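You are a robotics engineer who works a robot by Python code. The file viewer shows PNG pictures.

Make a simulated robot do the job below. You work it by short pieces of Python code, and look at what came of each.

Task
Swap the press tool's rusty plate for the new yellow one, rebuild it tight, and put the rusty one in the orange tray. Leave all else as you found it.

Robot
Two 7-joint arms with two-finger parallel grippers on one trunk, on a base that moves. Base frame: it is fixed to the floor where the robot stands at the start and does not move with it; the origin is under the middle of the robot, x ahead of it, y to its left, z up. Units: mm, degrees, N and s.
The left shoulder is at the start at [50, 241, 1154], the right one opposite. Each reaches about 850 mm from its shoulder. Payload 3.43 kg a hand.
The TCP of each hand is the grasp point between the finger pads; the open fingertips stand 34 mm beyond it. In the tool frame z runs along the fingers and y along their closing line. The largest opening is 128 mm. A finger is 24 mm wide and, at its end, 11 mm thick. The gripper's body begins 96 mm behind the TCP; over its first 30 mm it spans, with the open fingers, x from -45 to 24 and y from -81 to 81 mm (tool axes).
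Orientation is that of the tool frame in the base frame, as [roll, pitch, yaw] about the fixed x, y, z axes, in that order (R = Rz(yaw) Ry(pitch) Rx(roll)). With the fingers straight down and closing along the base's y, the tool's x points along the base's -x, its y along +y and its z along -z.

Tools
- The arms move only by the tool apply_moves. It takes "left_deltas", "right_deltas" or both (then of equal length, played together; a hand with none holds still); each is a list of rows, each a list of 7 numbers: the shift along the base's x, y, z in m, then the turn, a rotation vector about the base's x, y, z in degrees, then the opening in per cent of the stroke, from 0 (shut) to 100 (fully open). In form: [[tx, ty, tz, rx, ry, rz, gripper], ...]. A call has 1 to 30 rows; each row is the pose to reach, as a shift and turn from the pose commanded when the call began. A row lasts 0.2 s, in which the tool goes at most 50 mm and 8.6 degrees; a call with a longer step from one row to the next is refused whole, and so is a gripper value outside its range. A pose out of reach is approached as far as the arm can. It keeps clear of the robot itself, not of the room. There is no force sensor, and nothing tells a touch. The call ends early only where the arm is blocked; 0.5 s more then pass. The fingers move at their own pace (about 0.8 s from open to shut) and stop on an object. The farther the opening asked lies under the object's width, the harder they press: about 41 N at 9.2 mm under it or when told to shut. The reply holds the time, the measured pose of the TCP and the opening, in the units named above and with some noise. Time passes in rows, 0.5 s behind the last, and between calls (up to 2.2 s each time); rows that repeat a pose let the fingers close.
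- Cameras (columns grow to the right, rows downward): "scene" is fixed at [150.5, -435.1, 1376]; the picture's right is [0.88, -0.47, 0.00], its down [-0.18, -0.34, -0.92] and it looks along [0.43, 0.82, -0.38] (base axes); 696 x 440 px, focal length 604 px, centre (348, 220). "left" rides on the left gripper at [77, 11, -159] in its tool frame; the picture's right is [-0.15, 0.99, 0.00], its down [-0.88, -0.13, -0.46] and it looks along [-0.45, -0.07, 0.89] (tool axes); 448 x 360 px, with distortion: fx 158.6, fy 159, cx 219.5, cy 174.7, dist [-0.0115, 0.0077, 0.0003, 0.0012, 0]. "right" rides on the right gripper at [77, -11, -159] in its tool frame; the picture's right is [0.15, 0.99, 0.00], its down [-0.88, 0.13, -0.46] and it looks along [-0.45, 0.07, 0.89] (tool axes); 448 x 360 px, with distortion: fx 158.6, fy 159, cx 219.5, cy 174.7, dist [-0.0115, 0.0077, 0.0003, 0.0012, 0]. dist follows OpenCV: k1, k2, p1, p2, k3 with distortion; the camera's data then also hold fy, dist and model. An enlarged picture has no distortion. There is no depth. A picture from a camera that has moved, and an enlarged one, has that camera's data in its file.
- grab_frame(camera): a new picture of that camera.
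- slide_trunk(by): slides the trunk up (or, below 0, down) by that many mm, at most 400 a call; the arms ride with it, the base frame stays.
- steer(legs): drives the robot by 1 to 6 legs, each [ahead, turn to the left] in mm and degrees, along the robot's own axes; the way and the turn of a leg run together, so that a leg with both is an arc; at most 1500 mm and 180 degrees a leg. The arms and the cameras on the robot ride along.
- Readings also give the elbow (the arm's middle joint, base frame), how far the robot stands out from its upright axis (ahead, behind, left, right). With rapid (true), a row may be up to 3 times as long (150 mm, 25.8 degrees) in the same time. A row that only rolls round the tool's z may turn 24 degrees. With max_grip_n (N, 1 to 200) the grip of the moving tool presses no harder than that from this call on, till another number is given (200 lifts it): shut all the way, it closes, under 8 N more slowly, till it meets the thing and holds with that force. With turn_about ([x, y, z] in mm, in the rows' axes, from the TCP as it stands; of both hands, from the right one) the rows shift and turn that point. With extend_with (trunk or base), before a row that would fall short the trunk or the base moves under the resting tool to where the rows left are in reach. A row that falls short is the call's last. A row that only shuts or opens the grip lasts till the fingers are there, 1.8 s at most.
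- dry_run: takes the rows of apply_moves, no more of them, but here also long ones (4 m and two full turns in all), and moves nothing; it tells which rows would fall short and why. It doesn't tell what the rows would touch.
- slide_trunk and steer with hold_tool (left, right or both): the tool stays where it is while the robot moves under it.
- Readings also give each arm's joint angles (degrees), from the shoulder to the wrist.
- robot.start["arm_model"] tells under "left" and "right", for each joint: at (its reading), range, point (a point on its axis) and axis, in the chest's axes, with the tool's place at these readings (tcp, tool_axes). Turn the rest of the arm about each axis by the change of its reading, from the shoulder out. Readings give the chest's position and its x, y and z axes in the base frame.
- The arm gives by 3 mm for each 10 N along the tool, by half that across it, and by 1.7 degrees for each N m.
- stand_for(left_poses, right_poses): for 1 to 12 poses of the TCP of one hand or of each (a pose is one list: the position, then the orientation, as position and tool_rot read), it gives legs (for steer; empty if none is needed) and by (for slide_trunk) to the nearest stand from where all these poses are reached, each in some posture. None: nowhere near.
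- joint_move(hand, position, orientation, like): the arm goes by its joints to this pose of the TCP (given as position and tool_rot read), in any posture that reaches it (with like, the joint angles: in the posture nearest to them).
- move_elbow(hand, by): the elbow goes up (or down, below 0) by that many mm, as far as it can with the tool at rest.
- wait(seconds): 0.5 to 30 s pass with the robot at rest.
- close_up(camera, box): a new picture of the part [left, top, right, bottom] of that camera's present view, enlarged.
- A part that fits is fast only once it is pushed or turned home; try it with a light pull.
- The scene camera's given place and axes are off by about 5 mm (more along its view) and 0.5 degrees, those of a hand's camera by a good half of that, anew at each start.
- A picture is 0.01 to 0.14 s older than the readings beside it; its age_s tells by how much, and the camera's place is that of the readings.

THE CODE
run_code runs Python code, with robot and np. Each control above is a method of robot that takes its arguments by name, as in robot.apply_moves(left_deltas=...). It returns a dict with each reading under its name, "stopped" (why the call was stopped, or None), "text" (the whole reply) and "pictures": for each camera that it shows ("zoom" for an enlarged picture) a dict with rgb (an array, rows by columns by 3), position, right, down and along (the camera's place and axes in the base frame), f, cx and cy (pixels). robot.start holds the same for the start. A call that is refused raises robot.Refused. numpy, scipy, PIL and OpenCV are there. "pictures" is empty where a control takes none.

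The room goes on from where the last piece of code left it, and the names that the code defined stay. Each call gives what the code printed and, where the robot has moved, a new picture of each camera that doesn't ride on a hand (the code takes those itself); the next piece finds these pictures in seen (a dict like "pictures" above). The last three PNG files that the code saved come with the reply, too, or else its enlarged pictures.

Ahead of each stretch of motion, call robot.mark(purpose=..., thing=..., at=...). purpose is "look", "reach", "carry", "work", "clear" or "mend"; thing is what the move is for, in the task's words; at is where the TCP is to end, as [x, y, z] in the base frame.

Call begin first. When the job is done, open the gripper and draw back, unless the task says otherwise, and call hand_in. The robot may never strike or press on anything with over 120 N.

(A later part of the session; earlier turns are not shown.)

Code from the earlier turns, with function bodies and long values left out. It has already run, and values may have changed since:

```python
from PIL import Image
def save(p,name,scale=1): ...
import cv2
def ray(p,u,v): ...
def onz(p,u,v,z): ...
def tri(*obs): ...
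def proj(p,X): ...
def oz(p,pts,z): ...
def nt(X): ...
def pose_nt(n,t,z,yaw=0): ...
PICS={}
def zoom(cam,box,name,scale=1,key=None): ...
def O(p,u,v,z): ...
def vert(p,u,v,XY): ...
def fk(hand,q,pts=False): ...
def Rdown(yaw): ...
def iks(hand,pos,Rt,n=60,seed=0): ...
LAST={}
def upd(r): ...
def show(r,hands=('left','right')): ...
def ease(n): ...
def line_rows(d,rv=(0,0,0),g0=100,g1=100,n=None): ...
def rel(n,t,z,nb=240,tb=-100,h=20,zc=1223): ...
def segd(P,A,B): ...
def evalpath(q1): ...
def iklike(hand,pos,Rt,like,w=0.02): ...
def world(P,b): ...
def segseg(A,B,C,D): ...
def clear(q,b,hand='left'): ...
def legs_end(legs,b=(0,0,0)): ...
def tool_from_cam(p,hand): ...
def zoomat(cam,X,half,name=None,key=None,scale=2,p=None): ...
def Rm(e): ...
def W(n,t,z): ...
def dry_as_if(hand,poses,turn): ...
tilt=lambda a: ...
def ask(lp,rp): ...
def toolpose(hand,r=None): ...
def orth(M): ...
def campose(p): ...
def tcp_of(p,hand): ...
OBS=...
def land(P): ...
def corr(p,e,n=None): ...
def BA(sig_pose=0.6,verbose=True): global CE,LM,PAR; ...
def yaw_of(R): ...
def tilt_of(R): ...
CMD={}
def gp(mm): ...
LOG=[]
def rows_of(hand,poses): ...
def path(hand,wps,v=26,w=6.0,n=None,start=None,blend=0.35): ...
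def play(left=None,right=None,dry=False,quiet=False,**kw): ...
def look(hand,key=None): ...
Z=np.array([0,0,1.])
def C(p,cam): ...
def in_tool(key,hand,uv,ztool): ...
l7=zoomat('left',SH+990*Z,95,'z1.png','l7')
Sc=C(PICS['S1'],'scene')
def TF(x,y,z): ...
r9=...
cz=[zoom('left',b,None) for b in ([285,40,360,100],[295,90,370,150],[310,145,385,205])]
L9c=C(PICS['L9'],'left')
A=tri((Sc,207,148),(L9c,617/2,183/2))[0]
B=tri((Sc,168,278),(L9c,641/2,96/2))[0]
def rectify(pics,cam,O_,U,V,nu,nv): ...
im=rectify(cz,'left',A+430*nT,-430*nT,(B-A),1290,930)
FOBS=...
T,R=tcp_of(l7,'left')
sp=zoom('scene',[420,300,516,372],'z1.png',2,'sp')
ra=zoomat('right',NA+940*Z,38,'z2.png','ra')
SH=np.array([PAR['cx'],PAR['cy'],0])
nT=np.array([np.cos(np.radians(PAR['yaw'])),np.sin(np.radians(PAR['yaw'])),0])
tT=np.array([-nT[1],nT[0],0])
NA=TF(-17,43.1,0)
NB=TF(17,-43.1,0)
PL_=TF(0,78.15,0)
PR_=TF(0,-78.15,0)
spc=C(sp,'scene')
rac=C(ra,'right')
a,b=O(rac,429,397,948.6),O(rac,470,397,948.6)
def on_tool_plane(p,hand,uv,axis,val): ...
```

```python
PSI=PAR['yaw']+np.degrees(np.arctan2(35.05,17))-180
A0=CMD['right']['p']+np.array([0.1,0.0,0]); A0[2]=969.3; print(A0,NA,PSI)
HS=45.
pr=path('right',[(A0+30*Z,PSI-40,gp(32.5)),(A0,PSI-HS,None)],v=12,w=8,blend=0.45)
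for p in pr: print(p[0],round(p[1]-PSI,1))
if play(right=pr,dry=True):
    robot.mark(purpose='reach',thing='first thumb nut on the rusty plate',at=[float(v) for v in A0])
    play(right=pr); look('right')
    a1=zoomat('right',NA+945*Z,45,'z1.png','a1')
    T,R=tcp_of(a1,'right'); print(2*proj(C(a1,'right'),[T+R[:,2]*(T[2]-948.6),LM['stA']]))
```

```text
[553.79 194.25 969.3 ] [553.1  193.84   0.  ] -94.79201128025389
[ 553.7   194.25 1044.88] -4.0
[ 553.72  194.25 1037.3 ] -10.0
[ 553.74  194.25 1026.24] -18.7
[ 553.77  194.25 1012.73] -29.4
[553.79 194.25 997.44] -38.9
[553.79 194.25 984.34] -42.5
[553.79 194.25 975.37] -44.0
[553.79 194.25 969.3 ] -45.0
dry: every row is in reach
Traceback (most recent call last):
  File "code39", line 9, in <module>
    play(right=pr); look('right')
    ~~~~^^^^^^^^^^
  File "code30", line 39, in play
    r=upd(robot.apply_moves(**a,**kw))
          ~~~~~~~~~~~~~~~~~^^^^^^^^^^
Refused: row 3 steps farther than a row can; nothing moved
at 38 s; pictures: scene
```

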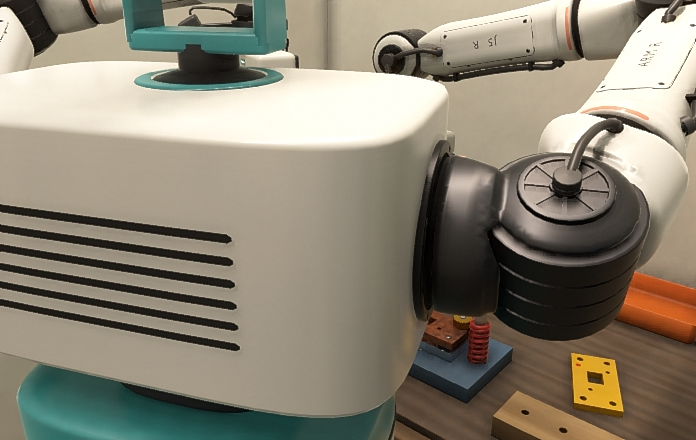

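```python
pr=path('right',[(A0+30*Z,PSI-36,gp(32.5)),(A0,PSI-HS,None)],v=12,w=5.5,blend=0.45)
print(np.abs(np.diff([CMD['right']['yaw']]+[p[1] for p in pr])).max())
robot.mark(purpose='reach',thing='first thumb nut on the rusty plate',at=[float(v) for v in A0])
play(right=pr); look('right')
a1=zoomat('right',NA+945*Z,50,'z1.png','a1')
T,R=tcp_of(a1,'right'); print(2*proj(C(a1,'right'),[T+R[:,2]*(T[2]-948.6),LM['stA']]))
```

```text
8.060806257818953
t=40.1 right at [554.4 193.4 968.3] err [ 0.61 -0.85 -1.  ] yaw -139.8 dyaw 0.19 tilt [-0.36 -0.04] gap 32.5 q7 80.3
right pic pose err [-0.33  0.35 -1.22] dyaw 0.11 tilt [-0.32  0.05]
[[459.28 370.18]
 [460.61 374.75]]
at 40 s; pictures: scene, z1.png
```

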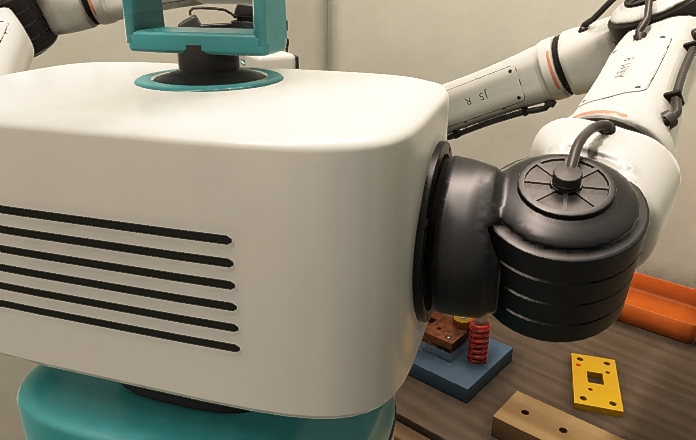

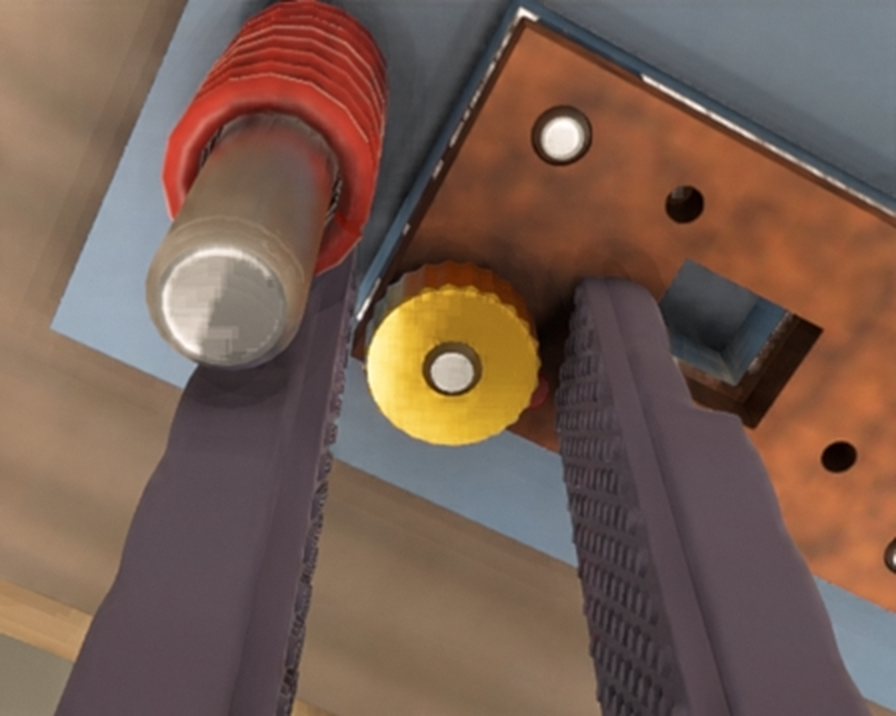

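```python
A0=A0+np.array([-0.5,0.55,1.2])
robot.mark(purpose='work',thing='first thumb nut: unscrew',at=[float(v) for v in A0])
y0=PSI-HS; y1=PSI+HS
def roll(p,ya,yb,g,prof=(0.12,0.36,0.62,0.87,1.0)): return [(p,ya+(yb-ya)*s,g) for s in prof]
play(right=[(A0,y0,gp(32.5)),(A0,y0,0)]); look('right')
a2=zoomat('right',NA+945*Z,38,'z1.png','a2')
play(right=roll(A0,y0,y1,0)); look('right')
a3=zoomat('right',NA+945*Z,38,'z2.png','a3')
```

```text
t=41.0 right at [552.3 192.7 969.2] err [-0.99 -2.1  -1.3 ] yaw -139.8 dyaw 0.09 tilt [-0.09 -0.21] gap 21.8 q7 80.9
right pic pose err [-0.43 -0.79 -0.35] dyaw 0.05 tilt [-0.05 -0.12]
t=42.4 right at [552.5 192.9 969.5] err [-0.79 -1.9  -1.  ] yaw -49.8 dyaw 0.19 tilt [-0.22 -0.05] gap 21.5 q7 -8.0
right pic pose err [-0.91 -1.78 -0.57] dyaw 0.24 tilt [-0.15 -0.09]
at 42 s; pictures: scene, z1.png, z2.png
```

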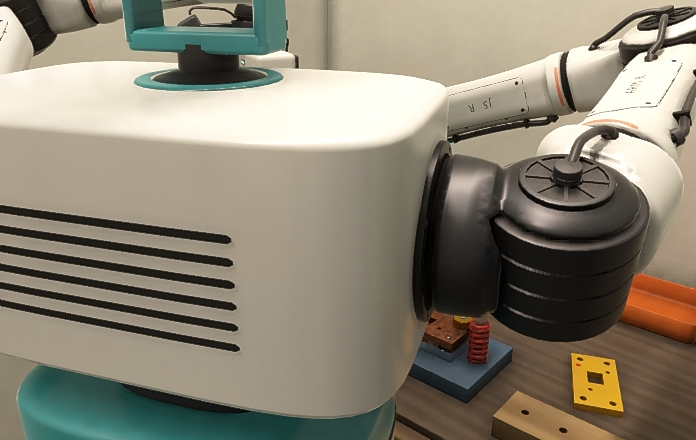

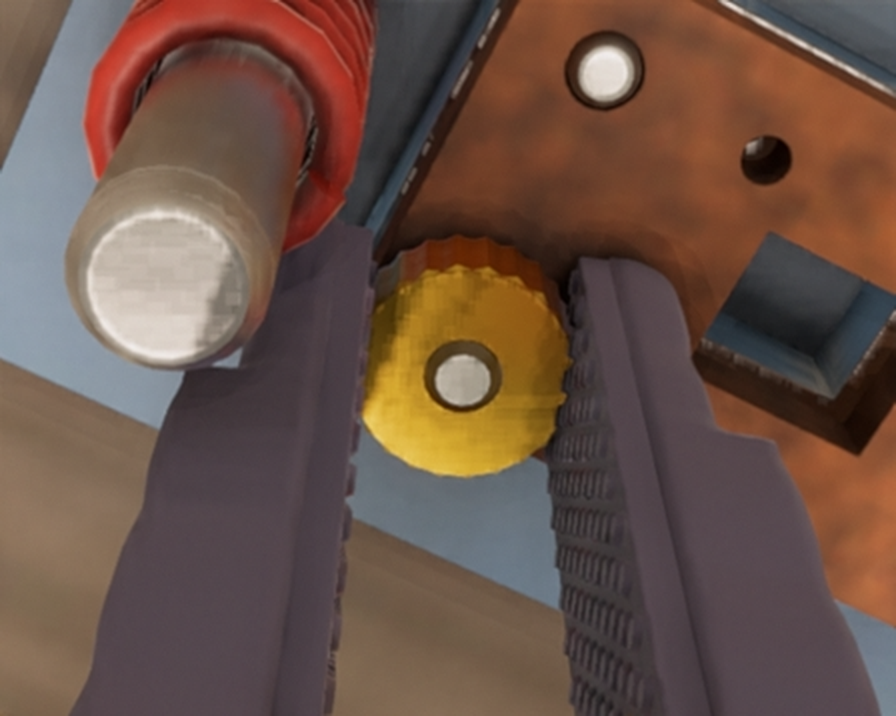

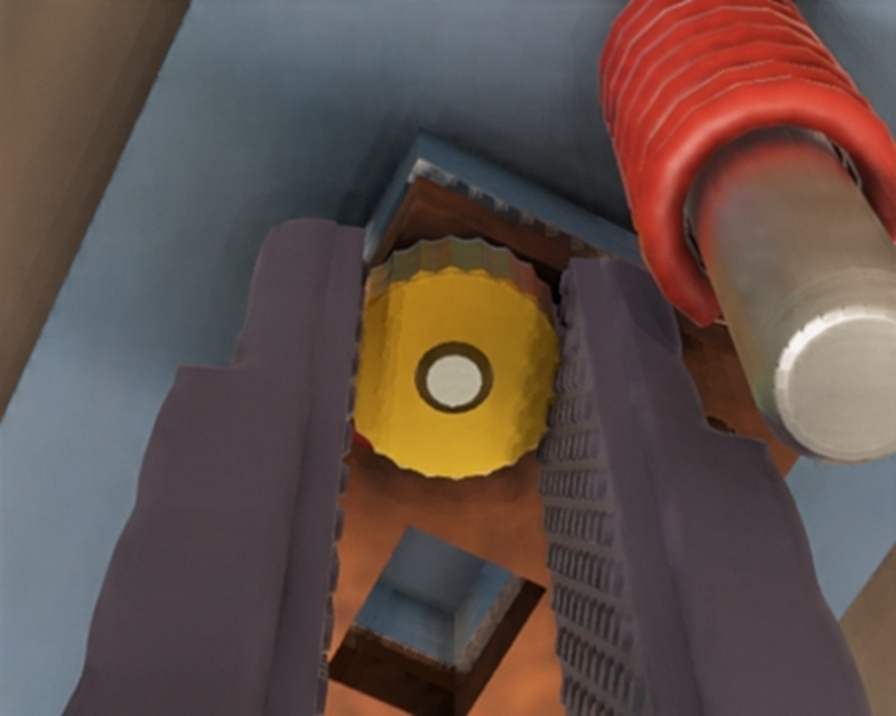

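```python
def topview(p,cam,X,half=16,px=20,yaw=0):
    a=np.radians(yaw); U=np.array([np.sin(a),-np.cos(a),0]); V=-np.array([np.cos(a),np.sin(a),0])
    return rectify([p],cam,np.array(X)-half*U-half*V,2*half*U,2*half*V,2*half*px,2*half*px)
def refine_stud(p,X0,cam='right',r=3.05):
    im=topview(p,cam,X0,6,40).astype(float); g=im[...,2]; c=g[200:280,200:280].mean()
    m=(g>0.7*c).astype(np.uint8); n_,lab,st,cen=cv2.connectedComponentsWithStats(m); k=lab[240,240]
    u,v=(cen[k]-239.5)/40; return np.array(X0)+u*np.array([0,-1,0])+v*np.array([-1,0,0]), 2*np.sqrt(st[k,4]/np.pi)/40
ims=[];pol=[]
for p in (ra,a1,a2,a3):
    S,dia=refine_stud(p,NA+948.6*Z); print(S,dia)
    im=topview(p,'right',S-2.2*Z,15,14); ims.append(im)
    big=topview(p,'right',S-2.2*Z,15,30)
    pol.append(cv2.warpPolar(big,(150,1440),(449.5,449.5),450,cv2.INTER_CUBIC)[:,100:150].transpose(1,0,2).repeat(2,0))
Image.fromarray(np.vstack([np.hstack(ims[:2]),np.hstack(ims[2:])])).save('z1.png'); Image.fromarray(np.vstack(pol)).save('z2.png')
```

```text
[552.38 193.04 948.6 ] 5.9718874443539125
[552.46 194.92 948.6 ] 6.003783099967258
[552.88 193.94 948.6 ] 5.931172973899605
[552.42 192.92 948.6 ] 5.914109068033019
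at 42 s; pictures: z1.png, z2.png
```

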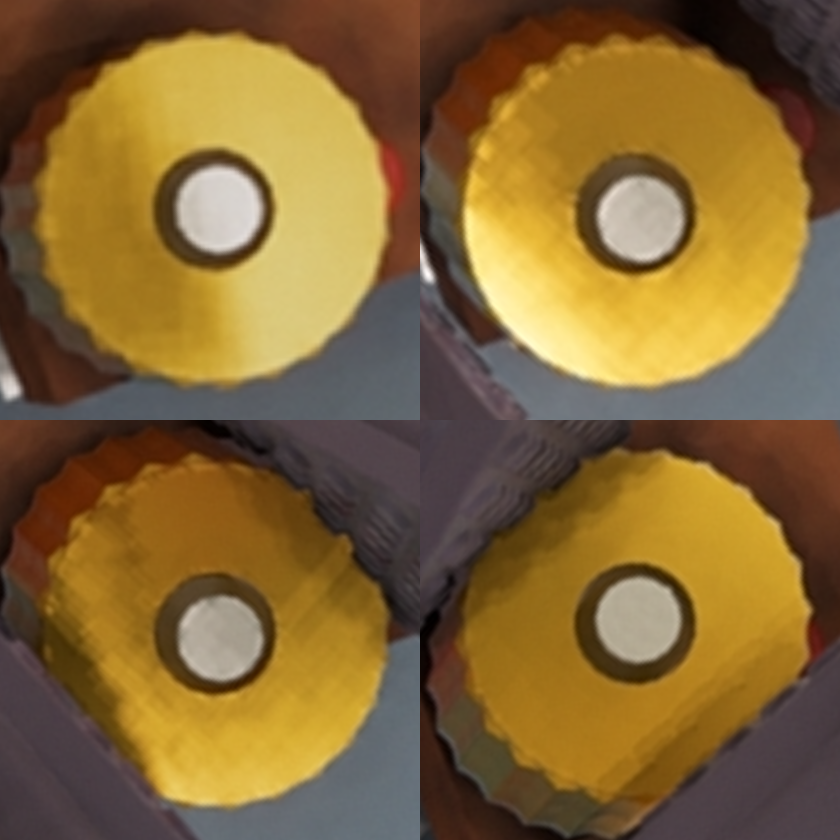

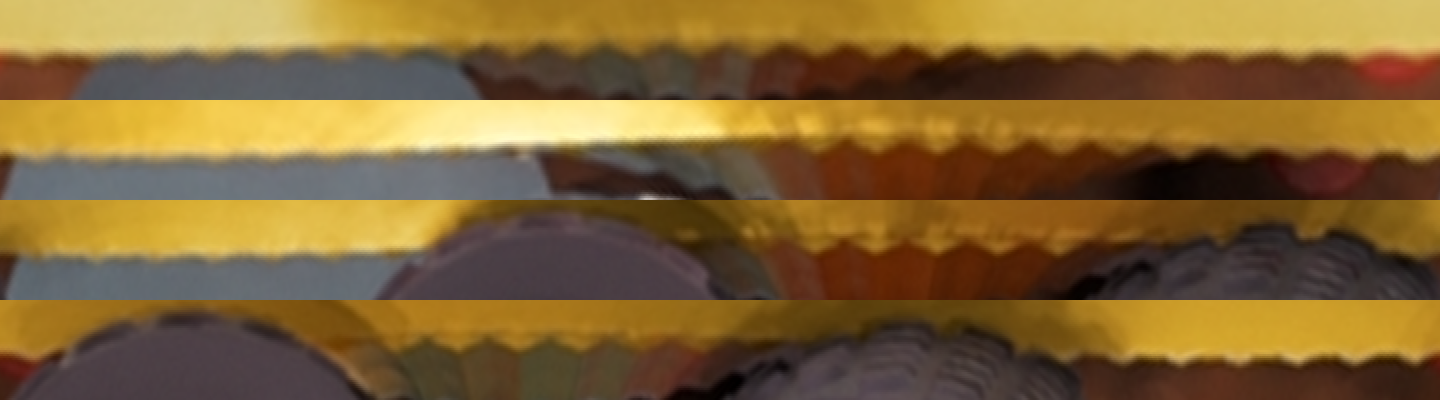

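```python
import time; t0=time.time()
def stud_fit(p,X0,hand='right',zs=948.6):
    S,dia=refine_stud(p,np.r_[X0[:2],zs],hand); T,R=tcp_of(p,hand); return S,R.T@(S-T)
def circ_fit(P):
    for _ in range(4):
        A=np.c_[2*P,np.ones(len(P))]; x=np.linalg.lstsq(A,(P**2).sum(1),rcond=None)[0]; c=x[:2]; r=np.sqrt(x[2]+c@c)
        e=np.abs(np.linalg.norm(P-c,axis=1)-r); P=P[e<=max(np.percentile(e,80),1e-3)]
    return c,r
def nut_state(p,X0):
    S,off=stud_fit(p,X0); px=40; im=topview(p,'right',S,7,px).astype(np.float32); c0=7*px-0.5
    g=cv2.GaussianBlur(im[...,0]-im[...,2],(0,0),3); P=[]
    for a in np.radians(np.arange(0,360,5)):
        rr=np.arange(2.6,6.3,0.025); v=cv2.remap(g,(c0+rr*px*np.cos(a)).astype(np.float32)[None],(c0+rr*px*np.sin(a)).astype(np.float32)[None],cv2.INTER_LINEAR)[0]
        d=np.gradient(v); d[rr<3.2]=0; P.append(rr[np.argmax(d)]*np.array([np.cos(a),np.sin(a)]))
    c,r=circ_fit(np.array(P)); dv=np.array([-c[1],-c[0],0]); o=C(p,'right')['position']; h=(S-o); hz=-h[2]; h[2]=0; hn=np.linalg.norm(h)
    dz=(dv@h/hn)*hz/hn; side=np.cross(h/hn,dv)[2]
    big=topview(p,'right',S+dv,15,30).astype(np.float32); pl=cv2.warpPolar(big,(150,720),(449.5,449.5),450,cv2.INTER_LINEAR)
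    rad=(12.45*(hz/(hz-dz)))*10; v=(pl[:,int(rad)-2:int(rad)+3,1]).mean(1); ang=np.arange(720)/2
    aw=np.degrees(np.arctan2(-np.cos(np.radians(ang)),-np.sin(np.radians(ang)))); ah=np.degrees(np.arctan2(h[1],h[0]))
    w=np.exp(-(((aw-ah+180)%360-180)/28)**2)+np.exp(-(((aw-ah)%360-180)/28)**2); v=v-cv2.GaussianBlur(v[None],(0,0),12)[0]
    ph=np.degrees(np.angle((w*v*np.exp(24j*np.radians(aw))).sum()))/24%15
    return dict(dz=round(float(dz),2),side=round(float(side),2),r=round(float(r),2),phase=round(float(ph),1),off=np.round(off,2).tolist(),S=np.round(S[:2],2).tolist())
for p in (ra,a1,a2,a3): print(nut_state(p,NA))
A0[:2]=[552.95,193.9]; OPEN=gp(32.5)
rows=[(CMD['right']['p'],y1,OPEN),(A0,y1,OPEN)]+roll(A0,y1,y0+3.75,OPEN)+[(A0,y0+3.75,0)]+roll(A0,y0+3.75,y1-3.75,0)
play(right=rows); look('right'); a4=zoomat('right',NA+945*Z,38,'z1.png','a4'); print(nut_state(a4,NA)); print(time.time()-t0)
```

```text
{'dz': -1.89, 'side': 0.07, 'r': 4.13, 'phase': 6.4, 'off': [-0.33, -0.29, 102.32], 'S': [552.38, 193.04]}
{'dz': -1.33, 'side': 0.12, 'r': 4.21, 'phase': 6.2, 'off': [-0.47, -0.97, 19.48], 'S': [552.46, 194.92]}
{'dz': -1.24, 'side': 0.1, 'r': 4.28, 'phase': 6.2, 'off': [-0.06, 0.02, 21.55], 'S': [552.88, 193.94]}
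{'dz': -0.88, 'side': 0.01, 'r': 4.29, 'phase': 5.4, 'off': [-0.03, -0.02, 21.33], 'S': [552.42, 192.92]}
t=46.6 right at [552.7 192.6 969.2] err [-0.25 -1.3  -1.3 ] yaw -53.5 dyaw 0.14 tilt [-0.14  0.02] gap 21.4 q7 -4.1
right pic pose err [ 0.44 -1.73 -0.72] dyaw 0.06 tilt [-0.11  0.03]
{'dz': -0.5, 'side': -0.01, 'r': 4.3, 'phase': 13.3, 'off': [0.29, -0.0, 21.18], 'S': [553.21, 192.37]}
14.708980560302734
at 47 s; pictures: scene, z1.png
```

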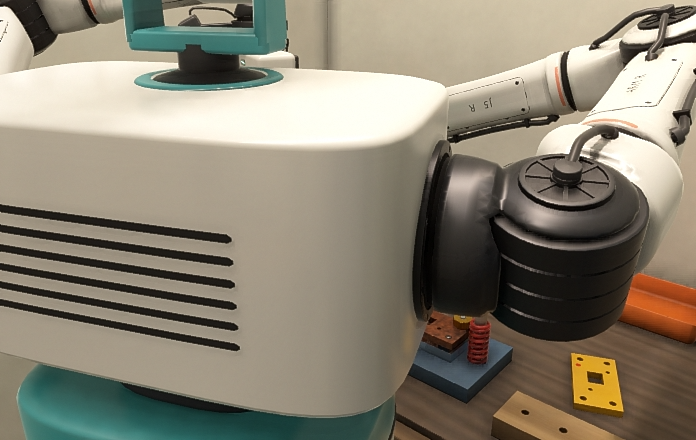

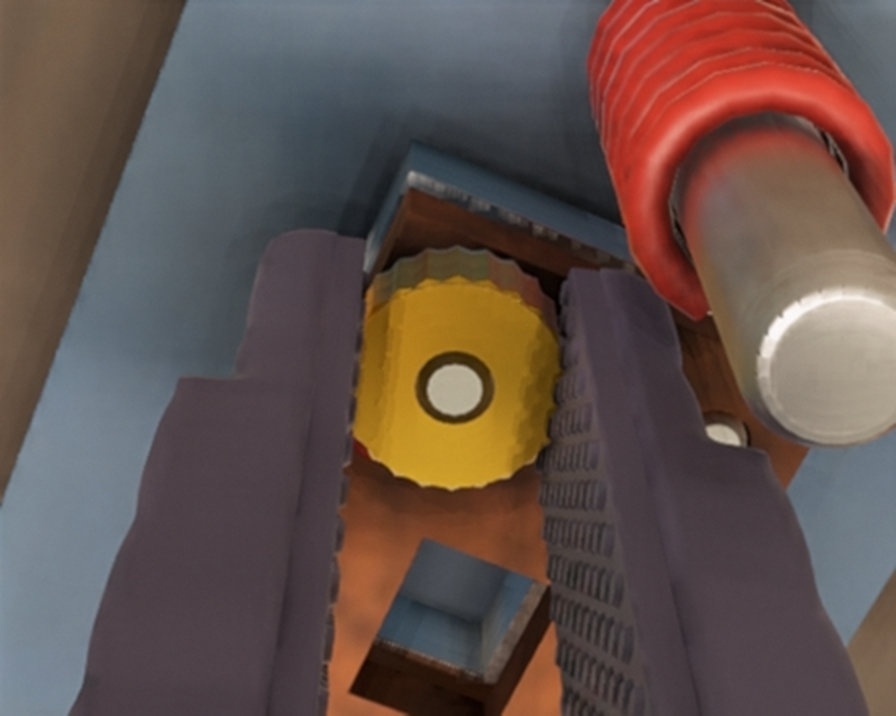

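```python
PITCH=1.5
def stroke(P,ya,yb,dz,ycur,popen=None):
    """open, swing back to ya, grip, turn to yb; P is the place at the grip, dz the rise in the turn"""
    c=CMD['right'] if popen is None else dict(p=popen)
    def sw(p,a,b,g):
        d=b-a; n=int(np.ceil((abs(d)-8)/23.3)); 
        if n<=0: return [(p,b,g)]
        st=np.r_[8,np.ones(n)*1.0]; rest=abs(d)-8; wts=np.r_[np.ones(n-1),0.6]; s=wts/wts.sum()*rest
        if s.max()>23.6: s=np.r_[np.ones(n-1)*23.3,rest-23.3*(n-1)]
        return [(p,a+np.sign(d)*v,g) for v in np.cumsum(np.r_[8,s])]
    return [(c['p'].copy(),ycur,OPEN)]+sw(P,ycur,ya,OPEN)+[(P,ya,0)]+sw(P+dz*Z,ya,yb,0)
def strokes(n,sign,xy,span=90.,dz=None,**kw):
    rows=[]; p=CMD['right']['p'].copy(); yc=CMD['right']['yaw']; dz=sign*PITCH*span/360 if dz is None else dz
    for i in range(n):
        P=np.r_[xy,p[2]]; rows+=stroke(P,PSI-sign*span/2,PSI+sign*span/2,dz,yc,p); p=rows[-1][0]; yc=rows[-1][1]
    return play(right=rows,quiet=True,**kw)
def report(X,name=None,key=None):
    T,R=toolpose('right'); p=zoomat('right',X+945*Z,38,name,key); T2,R2=tcp_of(p,'right'); c=CMD['right']
    try: s=nut_state(p,X)
    except Exception as e: s=repr(e)
    print(f"t={LAST['clock']} turned {TURN:.0f} zc {c['p'][2]:.1f} err {(T+T2)/2-c['p']} dyaw {((yaw_of(R)-c['yaw']+180)%360-180):.2f} gap {LAST['right_finger_gap']}",s); return s
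XYA=np.array([552.7,193.4]); TURN=172.5
for i in range(4):
    r=strokes(2,+1,XYA); TURN+=180; s=report(NA,'z1.png')
    if r['stopped'] or not isinstance(s,dict) or abs(s['dz']-(-1.24+TURN/240))>0.7: break
```

```text
t=54.0 turned 352 zc 971.2 err [ 0.36 -0.97 -1.06] dyaw 0.09 gap 21.4 {'dz': 0.21, 'side': 0.0, 'r': 4.28, 'phase': 1.9, 'off': [0.24, 0.02, 22.07], 'S': [553.16, 192.37]}
t=61.3 turned 532 zc 972.0 err [ 0.62 -0.44 -0.64] dyaw 0.09 gap 21.4 {'dz': 0.87, 'side': -0.02, 'r': 4.3, 'phase': 2.5, 'off': [0.69, -0.0, 22.53], 'S': [552.04, 192.79]}
t=68.5 turned 712 zc 972.8 err [ 1.01  0.02 -1.42] dyaw -0.11 gap 21.4 {'dz': 1.53, 'side': -0.01, 'r': 4.28, 'phase': 1.8, 'off': [0.66, -0.03, 22.56], 'S': [553.7, 193.06]}
t=76.2 turned 892 zc 973.5 err [ 1.03  0.14 -0.21] dyaw 0.39 gap 21.4 {'dz': 2.12, 'side': -0.01, 'r': 4.31, 'phase': 2.7, 'off': [0.25, 0.03, 24.08], 'S': [553.48, 193.93]}
at 76 s; pictures: scene, z1.png
```

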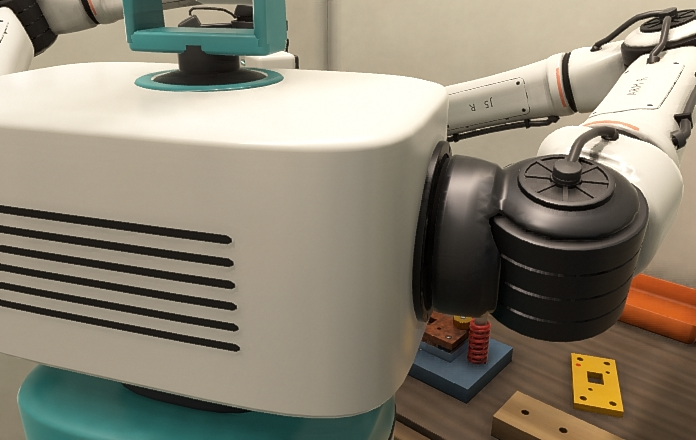

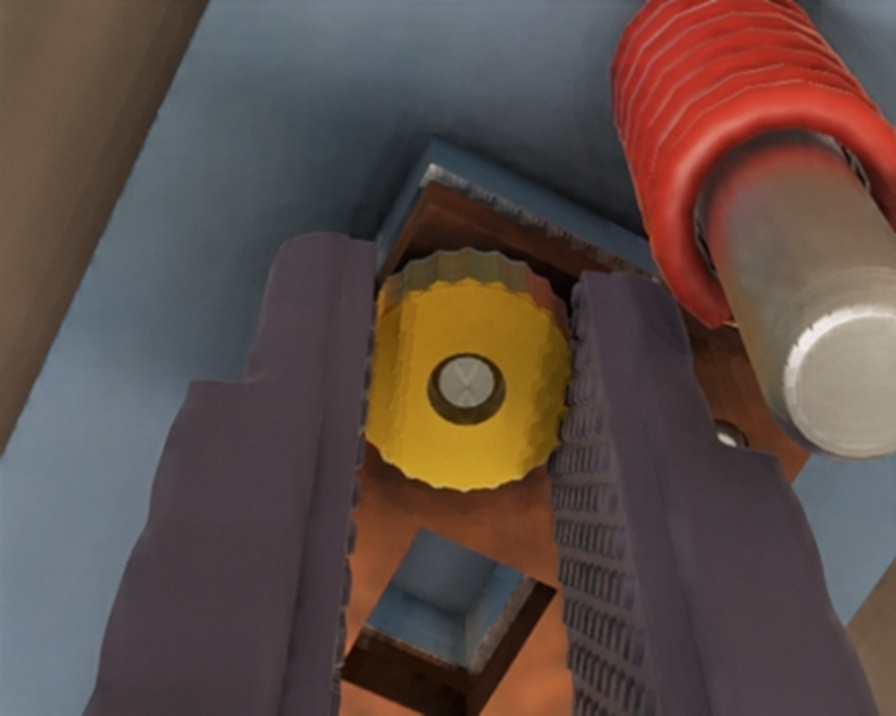

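```python
def tmatch(p,ref,X,half=5,srch=3,px=16,cam='right'):
    a=topview(ref,cam,X,half,px); b=topview(p,cam,X,half+srch,px)
    f=lambda im: cv2.GaussianBlur(im.astype(np.float32),(0,0),1.2)
    m=cv2.matchTemplate(f(b),f(a),cv2.TM_CCOEFF_NORMED); _,sc,_,(u,v)=cv2.minMaxLoc(m)
    u=int(np.clip(u,1,m.shape[1]-2)); v=int(np.clip(v,1,m.shape[0]-2))
    q=lambda l,c,r: (l-r)/(2*(l-2*c+r))
    du=(u+q(*m[v,u-1:u+2]))/px-srch; dv=(v+q(*m[v-1:v+2,u]))/px-srch
    return np.array([-dv,-du,0]),sc
def hole_center(p,X,r0=4.25,cam='right'):
    px=30; im=topview(p,cam,X,9,px).astype(np.float32); g=cv2.GaussianBlur(im[...,1]-0.6*im[...,2],(0,0),2); c0=9*px-0.5
    gx,gy=cv2.Sobel(g,cv2.CV_32F,1,0),cv2.Sobel(g,cv2.CV_32F,0,1); an=np.radians(np.arange(0,360,6)); best=(-1e9,None)
    cs=np.arange(-3.5,3.51,0.1); CU,CV=np.meshgrid(cs,cs); tot=np.zeros_like(CU)
    for a in an:
        mu=(c0+(CU+r0*np.cos(a))*px).astype(np.float32); mv=(c0+(CV+r0*np.sin(a))*px).astype(np.float32)
        v=cv2.remap(gx,mu,mv,cv2.INTER_LINEAR)*np.cos(a)+cv2.remap(gy,mu,mv,cv2.INTER_LINEAR)*np.sin(a); tot+=np.sign(v)*np.sqrt(np.abs(v))
    i=np.unravel_index(np.argmax(tot),tot.shape); c=np.array([CU[i],CV[i]]); P=[]
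    for a in an:
        rr=np.arange(r0-0.6,r0+0.6,0.02); v=cv2.remap(g,(c0+(c[0]+rr*np.cos(a))*px).astype(np.float32)[None],(c0+(c[1]+rr*np.sin(a))*px).astype(np.float32)[None],cv2.INTER_LINEAR)[0]
        P.append(c+rr[np.argmax(np.gradient(v))]*np.array([np.cos(a),np.sin(a)]))
    c,r=circ_fit(np.array(P)); return np.array(X)+np.array([-c[1],-c[0],0]),r
def nut_rise(p,ref,Sref,feat,guess):
    d,sc=tmatch(p,ref,feat); S=np.r_[Sref[:2],0]+d; Hc,r=hole_center(p,S+(947.3+guess)*Z)
    o=C(p,'right')['position']; h=S-o; h[2]=0; hn=np.linalg.norm(h); u=h/hn
    z=o[2]-(o[2]-Hc[2])*hn/((Hc-o)@u); return z-947.3,np.cross(u,Hc-S)[2],sc,r
FEAT_A=O(C(a3,'right'),410,527,933.4); SA3=stud_fit(a3,NA)[0]
pc=zoomat('right',NA+945*Z,38)
for p,g in ((a3,0.3),(a4,0.6),(pc,3.1)): print(np.round(nut_rise(p,a3,SA3,FEAT_A,g),2))
def report2(X,ref,Sref,feat,name=None):
    T,R=toolpose('right'); p=zoomat('right',X+(945+TURN/360*PITCH)*Z,38,name); T2,R2=tcp_of(p,'right'); c=CMD['right']
    m=nut_rise(p,ref,Sref,feat,TURN/360*PITCH)
    print(f"t={LAST['clock']} turned {TURN:.0f} expect {TURN/360*PITCH:.2f} rise,side,score,r {np.round(m,2)} zc {c['p'][2]:.1f} err {(T+T2)/2-c['p']} dyaw {((yaw_of(R)-c['yaw']+180)%360-180):.2f} gap {LAST['right_finger_gap']}"); return m
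PITCH=1.25; XYA=np.array([553.0,193.3])
for i in range(5):
    r=strokes(2,+1,XYA); TURN+=180; m=report2(NA,a3,SA3,FEAT_A,'z1.png')
    if r['stopped'] or abs(m[0]-TURN/360*PITCH)>0.8: break
```

```text
[0.44 0.02 1.   4.29]
[ 0.7  -0.04  0.98  4.31]
[2.35 0.12 0.97 4.3 ]
t=83.9 turned 1072 expect 3.72 rise,side,score,r [2.58 0.22 0.95 4.32] zc 974.1 err [ 1.34 -0.51 -0.25] dyaw -0.01 gap 21.4
at 84 s; pictures: scene, z1.png
```

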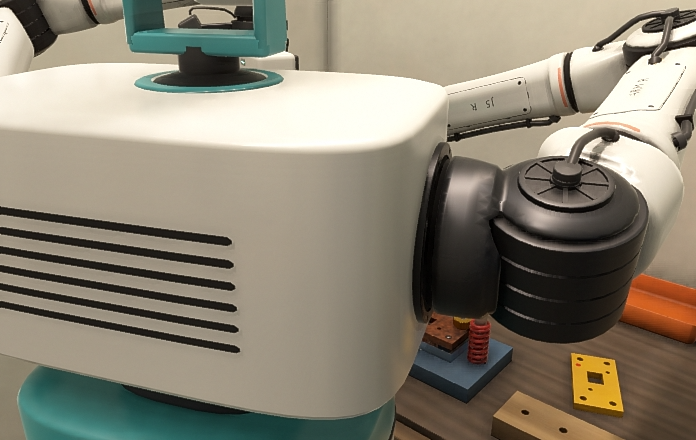

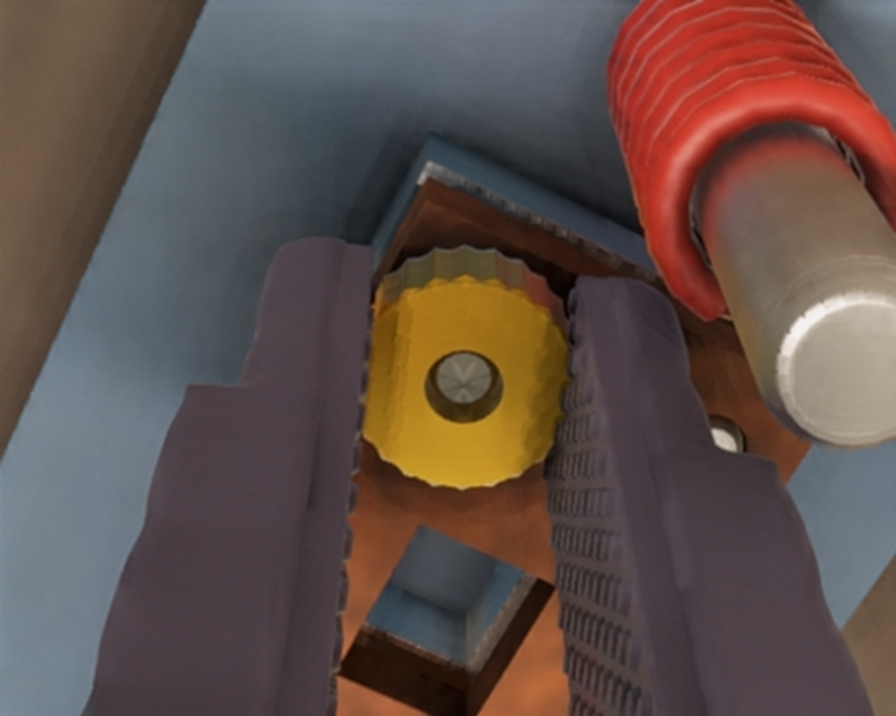

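```python
pd=zoomat('right',NA+948*Z,38); c3=C(a3,'right')
FE={'sq near':O(c3,410,527,933.4),'sq right':O(c3,546,588,933.4),'plate corner':O(c3,418,178,933.4),'die bottom':O(c3,421,130,903.2),'die edge':O(c3,500,205,917.2)}
for p in (a4,pc,pd):
    print({k:np.round(tmatch(p,a3,X,half=3)[0][:2],2).tolist() for k,X in FE.items()}, hole_center(p,NA+950*Z))
def stud_far(p,X):
    px=40; S0_=np.r_[X[:2],948.6]; im=topview(p,'right',S0_,7,px).astype(np.float32); return im
Image.fromarray(np.hstack([stud_far(p,NA).astype(np.uint8) for p in (a3,pc,pd)])).save('z1.png')
w=zoomat('right',TF(0,20,920),110,'z2.png'); wc=C(w,'right')
print({k:np.round(2*proj(wc,[LM[k]])[0]).tolist() for k in ('bFL','bKL','bFR','bKR','pL','pR','dw','stB')})
print(LAST['chest position'],LAST['chest axes'])
```

```text
{'sq near': [0.82, -0.55], 'sq right': [1.74, -3.03], 'plate corner': [1.15, -0.38], 'die bottom': [0.56, -0.72], 'die edge': [-1.04, -1.37]} (array([552.61, 192.98, 950.  ]), np.float64(4.255110242800063))
{'sq near': [1.18, 0.91], 'sq right': [1.13, 0.96], 'plate corner': [1.09, 0.91], 'die bottom': [1.05, 1.01], 'die edge': [0.06, 0.43]} (array([553.66, 193.74, 950.  ]), np.float64(4.310035664333257))
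{'sq near': [1.61, -0.01], 'sq right': [1.56, 0.02], 'plate corner': [1.69, 0.0], 'die bottom': [1.54, 0.14], 'die edge': [0.35, -0.32]} (array([554.32, 192.68, 950.  ]), np.float64(4.330614458631707))
{'bFL': [407.0, 74.0], 'bKL': [694.0, 235.0], 'bFR': [217.0, 498.0], 'bKR': [446.0, 586.0], 'pL': [580.0, 315.0], 'pR': [320.0, 708.0], 'dw': [342.0, 486.0], 'stB': [418.0, 541.0]}
[215.4, -49.3, 1221.3] [[0.7125, 0.7016, -0.0016], [-0.7016, 0.7125, -0.0005], [0.0008, 0.0015, 1.0]]
at 84 s; pictures: z1.png, z2.png
```

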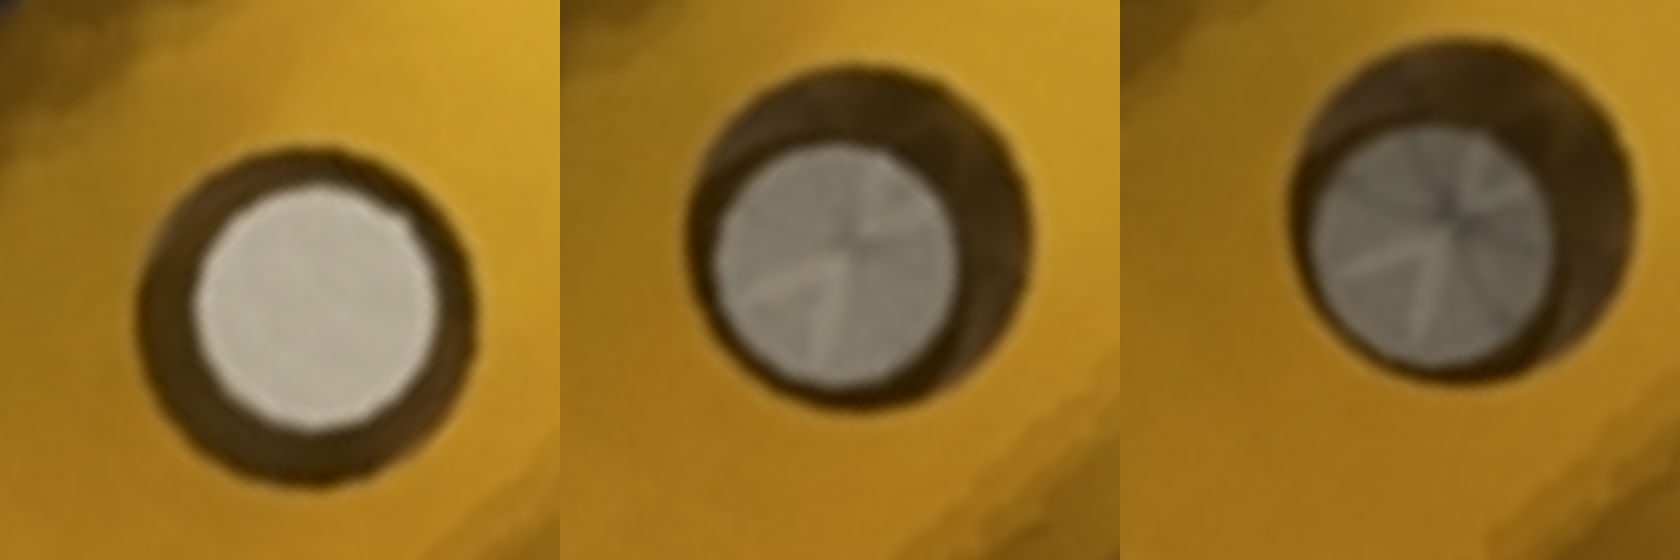

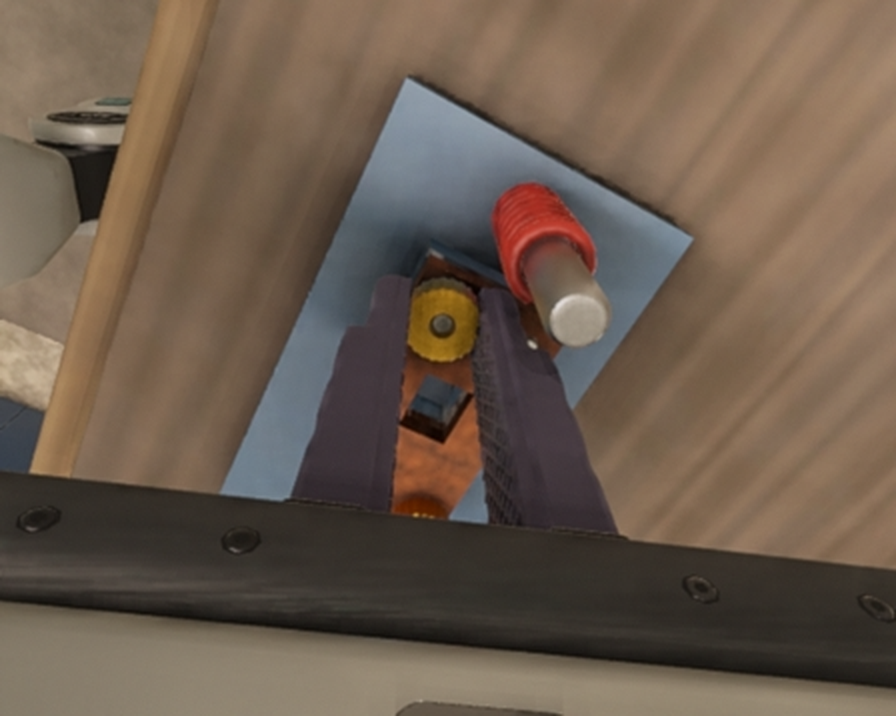

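```python
for l in LOG:
    if l[1]=='left' and l[0]>37: print(l[0],l[2])
sp2=zoom('scene',[420,300,516,372],'z1.png',2,'sp2')
for nm,(u,v) in dict(bKR=(1247,581),dowel=(460,444),die=(490,660)).items():
    a=PICS['sp']['rgb'][int(v/2)-20:int(v/2)+20,int(u/2)-20:int(u/2)+20]; b=sp2['rgb'][int(v/2)-40:int(v/2)+40,int(u/2)-40:int(u/2)+40]
    m=cv2.matchTemplate(b,a,cv2.TM_CCOEFF_NORMED); print(nm,np.array(cv2.minMaxLoc(m)[3])-20,m.max())
```

```text
37.9 [ 0.21 -0.23  1.3 ]
40.1 [ 0.11 -0.23  0.9 ]
41.0 [ 0.01 -0.23  0.9 ]
42.4 [-0.09 -0.53  1.1 ]
46.6 [ 0.11 -0.13  0.9 ]
54.0 [0.41 0.27 1.1 ]
61.3 [-0.79 -0.23 -0.1 ]
68.5 [-0.79 -0.43 -0.1 ]
76.2 [-0.69 -0.23  0.  ]
83.9 [-0.69 -0.43  0.3 ]
bKR [0 0] 0.9955234
dowel [0 0] 0.9921514
die [0 0] 0.9970869
at 84 s; pictures: z1.png
```

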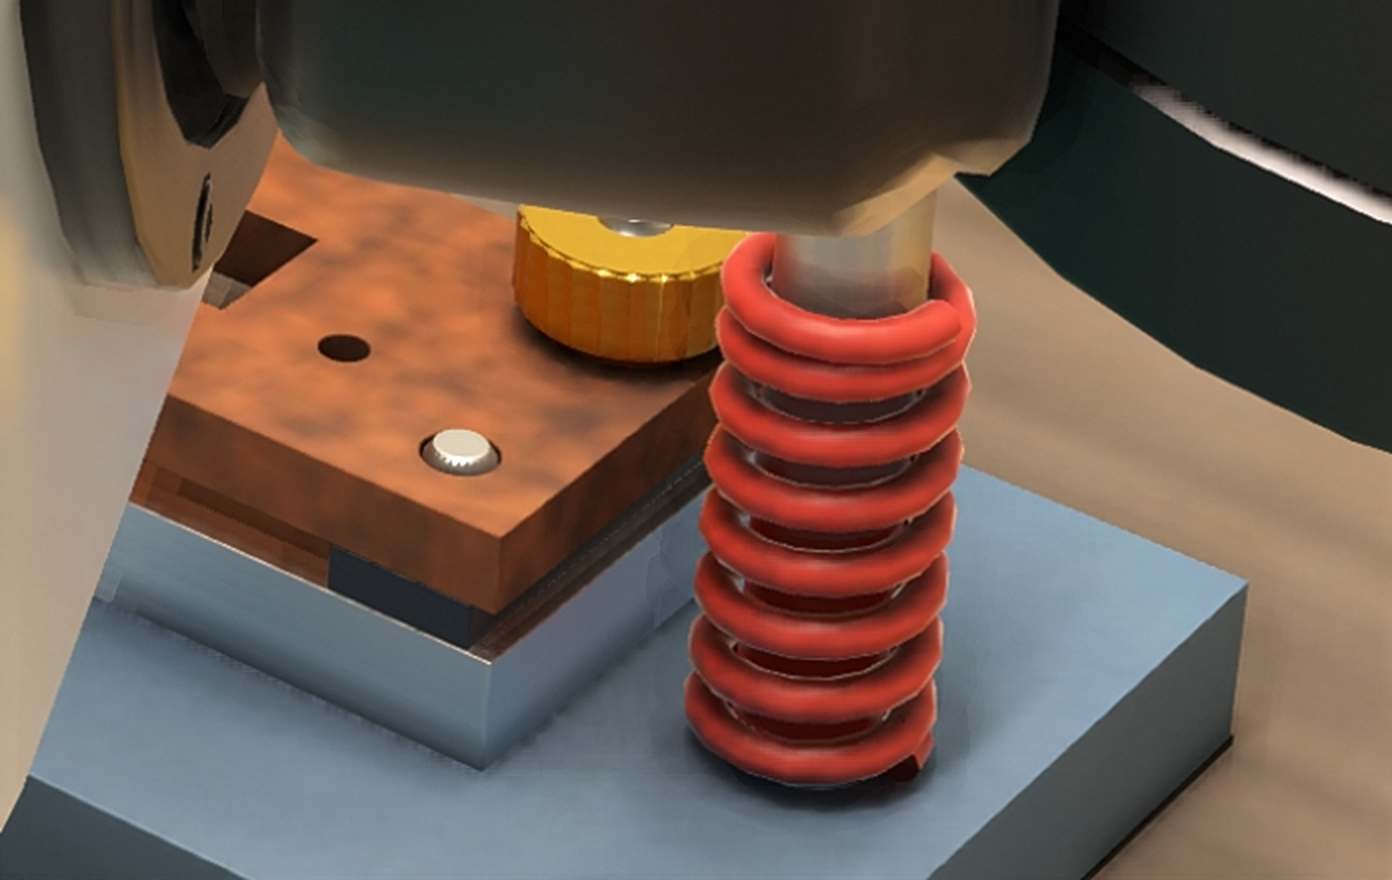

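```python
def nut_rise(p,ref,Sref,feats,guess):
    ms=[tmatch(p,ref,X,half=3) for X in feats]; d=np.median([m[0] for m in ms],axis=0); sc=np.median([m[1] for m in ms])
    S=np.r_[Sref[:2],0]+d; Hc,r=hole_center(p,S+(947.3+guess)*Z)
    o=C(p,'right')['position']; h=S-o; h[2]=0; hn=np.linalg.norm(h); u=h/hn
    z=o[2]-(o[2]-Hc[2])*hn/((Hc-o)@u); T,R=tcp_of(p,'right'); off=R.T@(np.r_[S[:2],z]-T)
    return z-947.3,np.cross(u,Hc-S)[2],sc,r,off[0],off[2]
FEAT_A=[FE['sq right'],FE['plate corner'],FE['die bottom']]
for p,g in ((a3,0.3),(pc,3.1),(pd,3.7)): print(np.round(nut_rise(p,a3,SA3,FEAT_A,g),2))
XYA=np.array([553.2,193.7]); PITCH=1.3
for i in range(5):
    r=strokes(2,+1,XYA); TURN+=180; m=report2(NA,a3,SA3,FEAT_A,'z1.png')
    if r['stopped'] or abs(m[0]-TURN/360*PITCH)>0.8: break
```

```text
[ 0.44  0.01  1.    4.3  -0.03 22.2 ]
[ 3.21 -0.01  0.98  4.3   0.19 22.17]
[ 3.72  0.03  0.95  4.31  0.84 22.84]
t=91.4 turned 1252 expect 4.52 rise,side,score,r [ 4.31 -0.03  0.97  4.32 -0.32 22.47] zc 974.8 err [ 0.74 -0.22 -0.78] dyaw 0.49 gap 21.4
t=98.6 turned 1432 expect 5.17 rise,side,score,r [ 5.01  0.05  0.95  4.34 -0.17 24.1 ] zc 975.4 err [-0.09 -1.22  0.43] dyaw 0.29 gap 21.4
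t=106.5 turned 1612 expect 5.82 rise,side,score,r [ 6.56  0.02  0.96  4.33 -0.16 22.46] zc 976.1 err [-0.14 -1.15 -0.31] dyaw 0.29 gap 21.4
t=114.3 turned 1792 expect 6.47 rise,side,score,r [ 6.28  0.18  0.95  4.31 -0.07 24.41] zc 976.7 err [-0.32 -1.11  0.37] dyaw 0.29 gap 21.4
t=121.5 turned 1972 expect 7.12 rise,side,score,r [ 6.55 -0.25  0.97  4.28  0.02 23.13] zc 977.4 err [ 0.28 -0.36 -0.18] dyaw 0.09 gap 21.4
at 121 s; pictures: scene, z1.png
```

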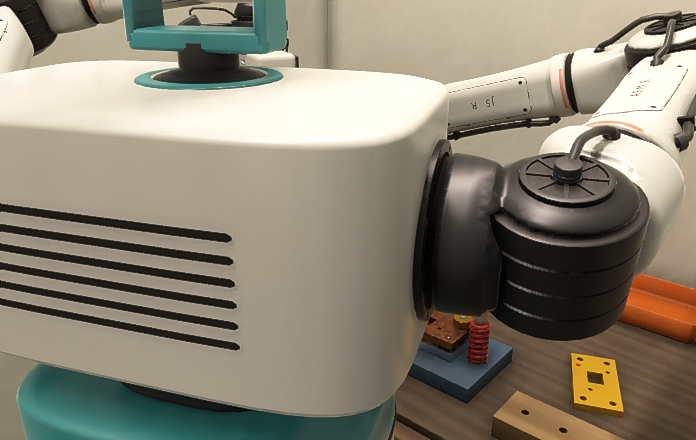

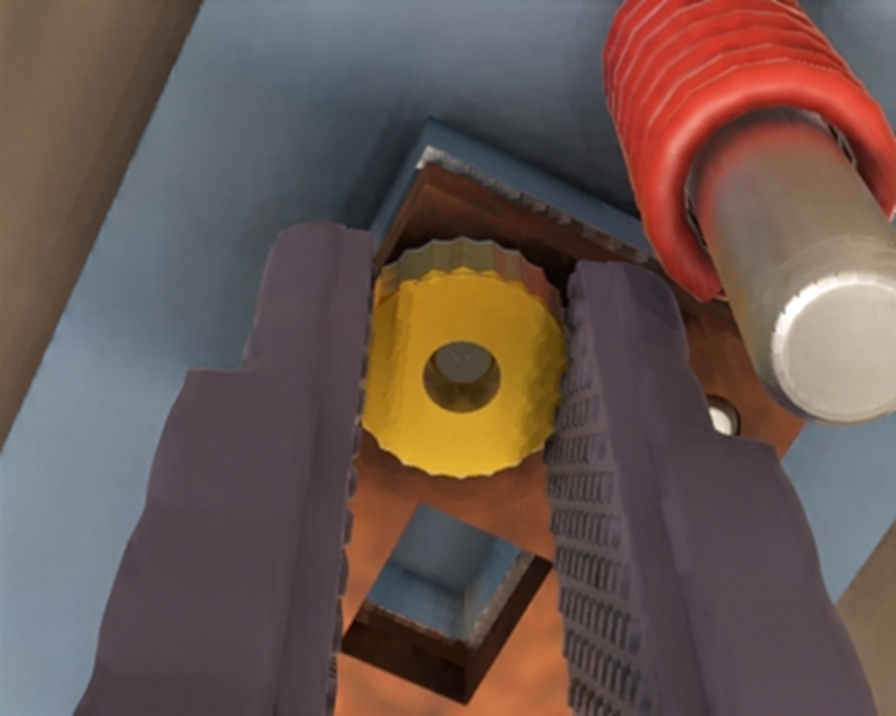

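```python
c=CMD['right']; print(c)
play(right=[(c['p']+1.5*Z,c['yaw'],0),(c['p']+3*Z,c['yaw'],0)])
p=zoomat('right',NA+953*Z,38,'z1.png'); print(np.round(nut_rise(p,a3,SA3,FEAT_A,8),2))
```

```text
{'p': array([553.2 , 193.7 , 977.38]), 'yaw': -49.792011280253874, 'g': 0.0}
t=122.1 right at [552.7 193.6 980.2] err [-0.5  -0.1  -0.18] yaw -49.8 dyaw 0.09 tilt [-0.14  0.01] gap 21.4 q7 -7.7
[ 9.89 -0.    0.96  4.32  0.18 22.67]
at 122 s; pictures: scene, z1.png
```

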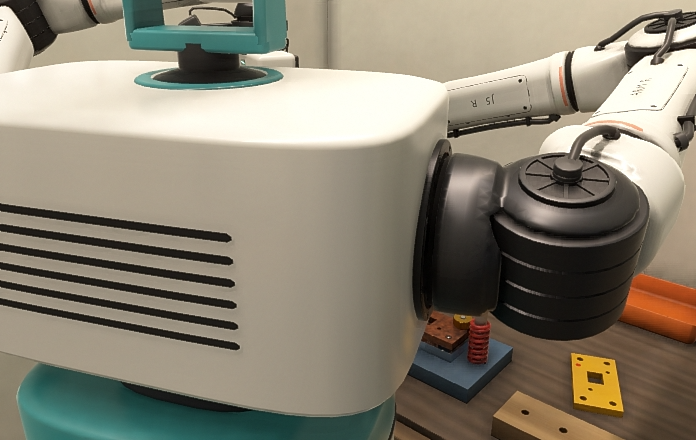

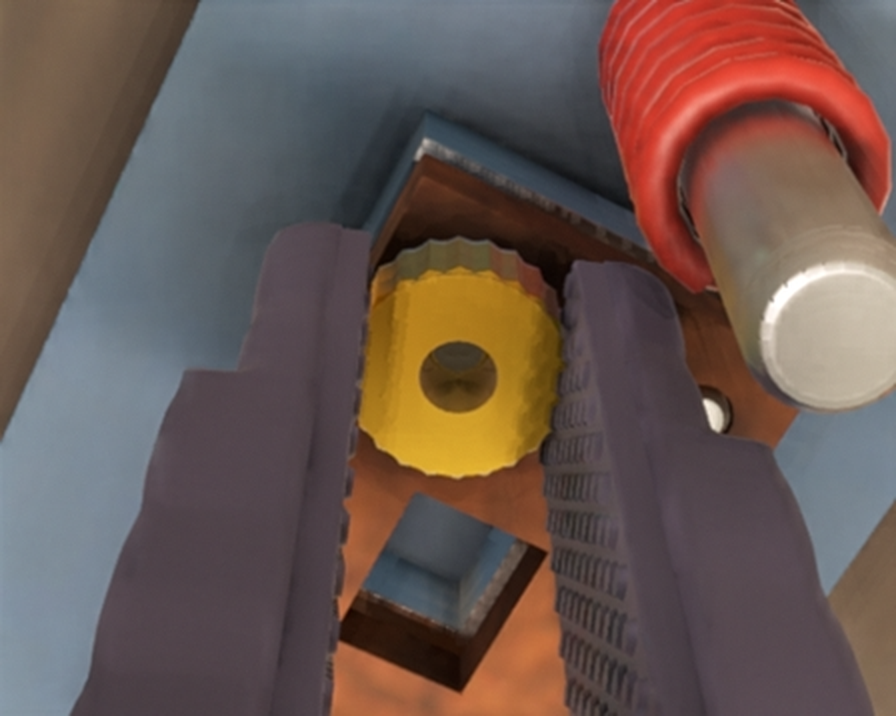

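```python
NUT_OFF=37.1
SA=TF(108,22,0); c=CMD['right']
pr=path('right',[(c['p']+32*Z,None,None),(TF(70,22,1008),None,None),(SA+960*Z,None,None),(SA+(881.2+NUT_OFF+3)*Z,None,None)],v=20,blend=0.45)
pr+=[(SA+(881.2+NUT_OFF+0.8)*Z,c['yaw'],0),(SA+(881.2+NUT_OFF-0.5)*Z,c['yaw'],0)]
for p in pr: print(np.round([(p[0]-SH)@nT,(p[0]-SH)@tT,p[0][2]],1),end=' ')
if play(right=pr,dry=True):
    robot.mark(purpose='carry',thing='first thumb nut, to the mat',at=[float(v) for v in pr[-1][0]])
    play(right=pr); look('right')
    na=zoomat('right',SA+890*Z,60,'z1.png','na')
```

```text
[-17.   42.9 990.5] [ -16.3   42.8 1003.4] [  -2.7   39.5 1011.7] [  19.7   34.1 1010.5] [  46.1   27.8 1009.1] [  72.5   23.  1000. ] [ 91.5  22.  980.9] [104.2  22.  961.7] [107.9  22.  944.4] [108.   22.  931.4] [108.   22.  921.3] [108.   22.  919.1] [108.   22.  917.8] dry: every row is in reach
t=124.8 right at [677.8 218.8 920.5] err [ 0.47 -0.32  2.7 ] yaw -49.8 dyaw 0.09 tilt [-0.08 -0.06] gap 21.4 q7 -31.2
right pic pose err [ 0.01 -0.46  2.33] dyaw 0.09 tilt [-0.12 -0.02]
at 125 s; pictures: scene, z1.png
```

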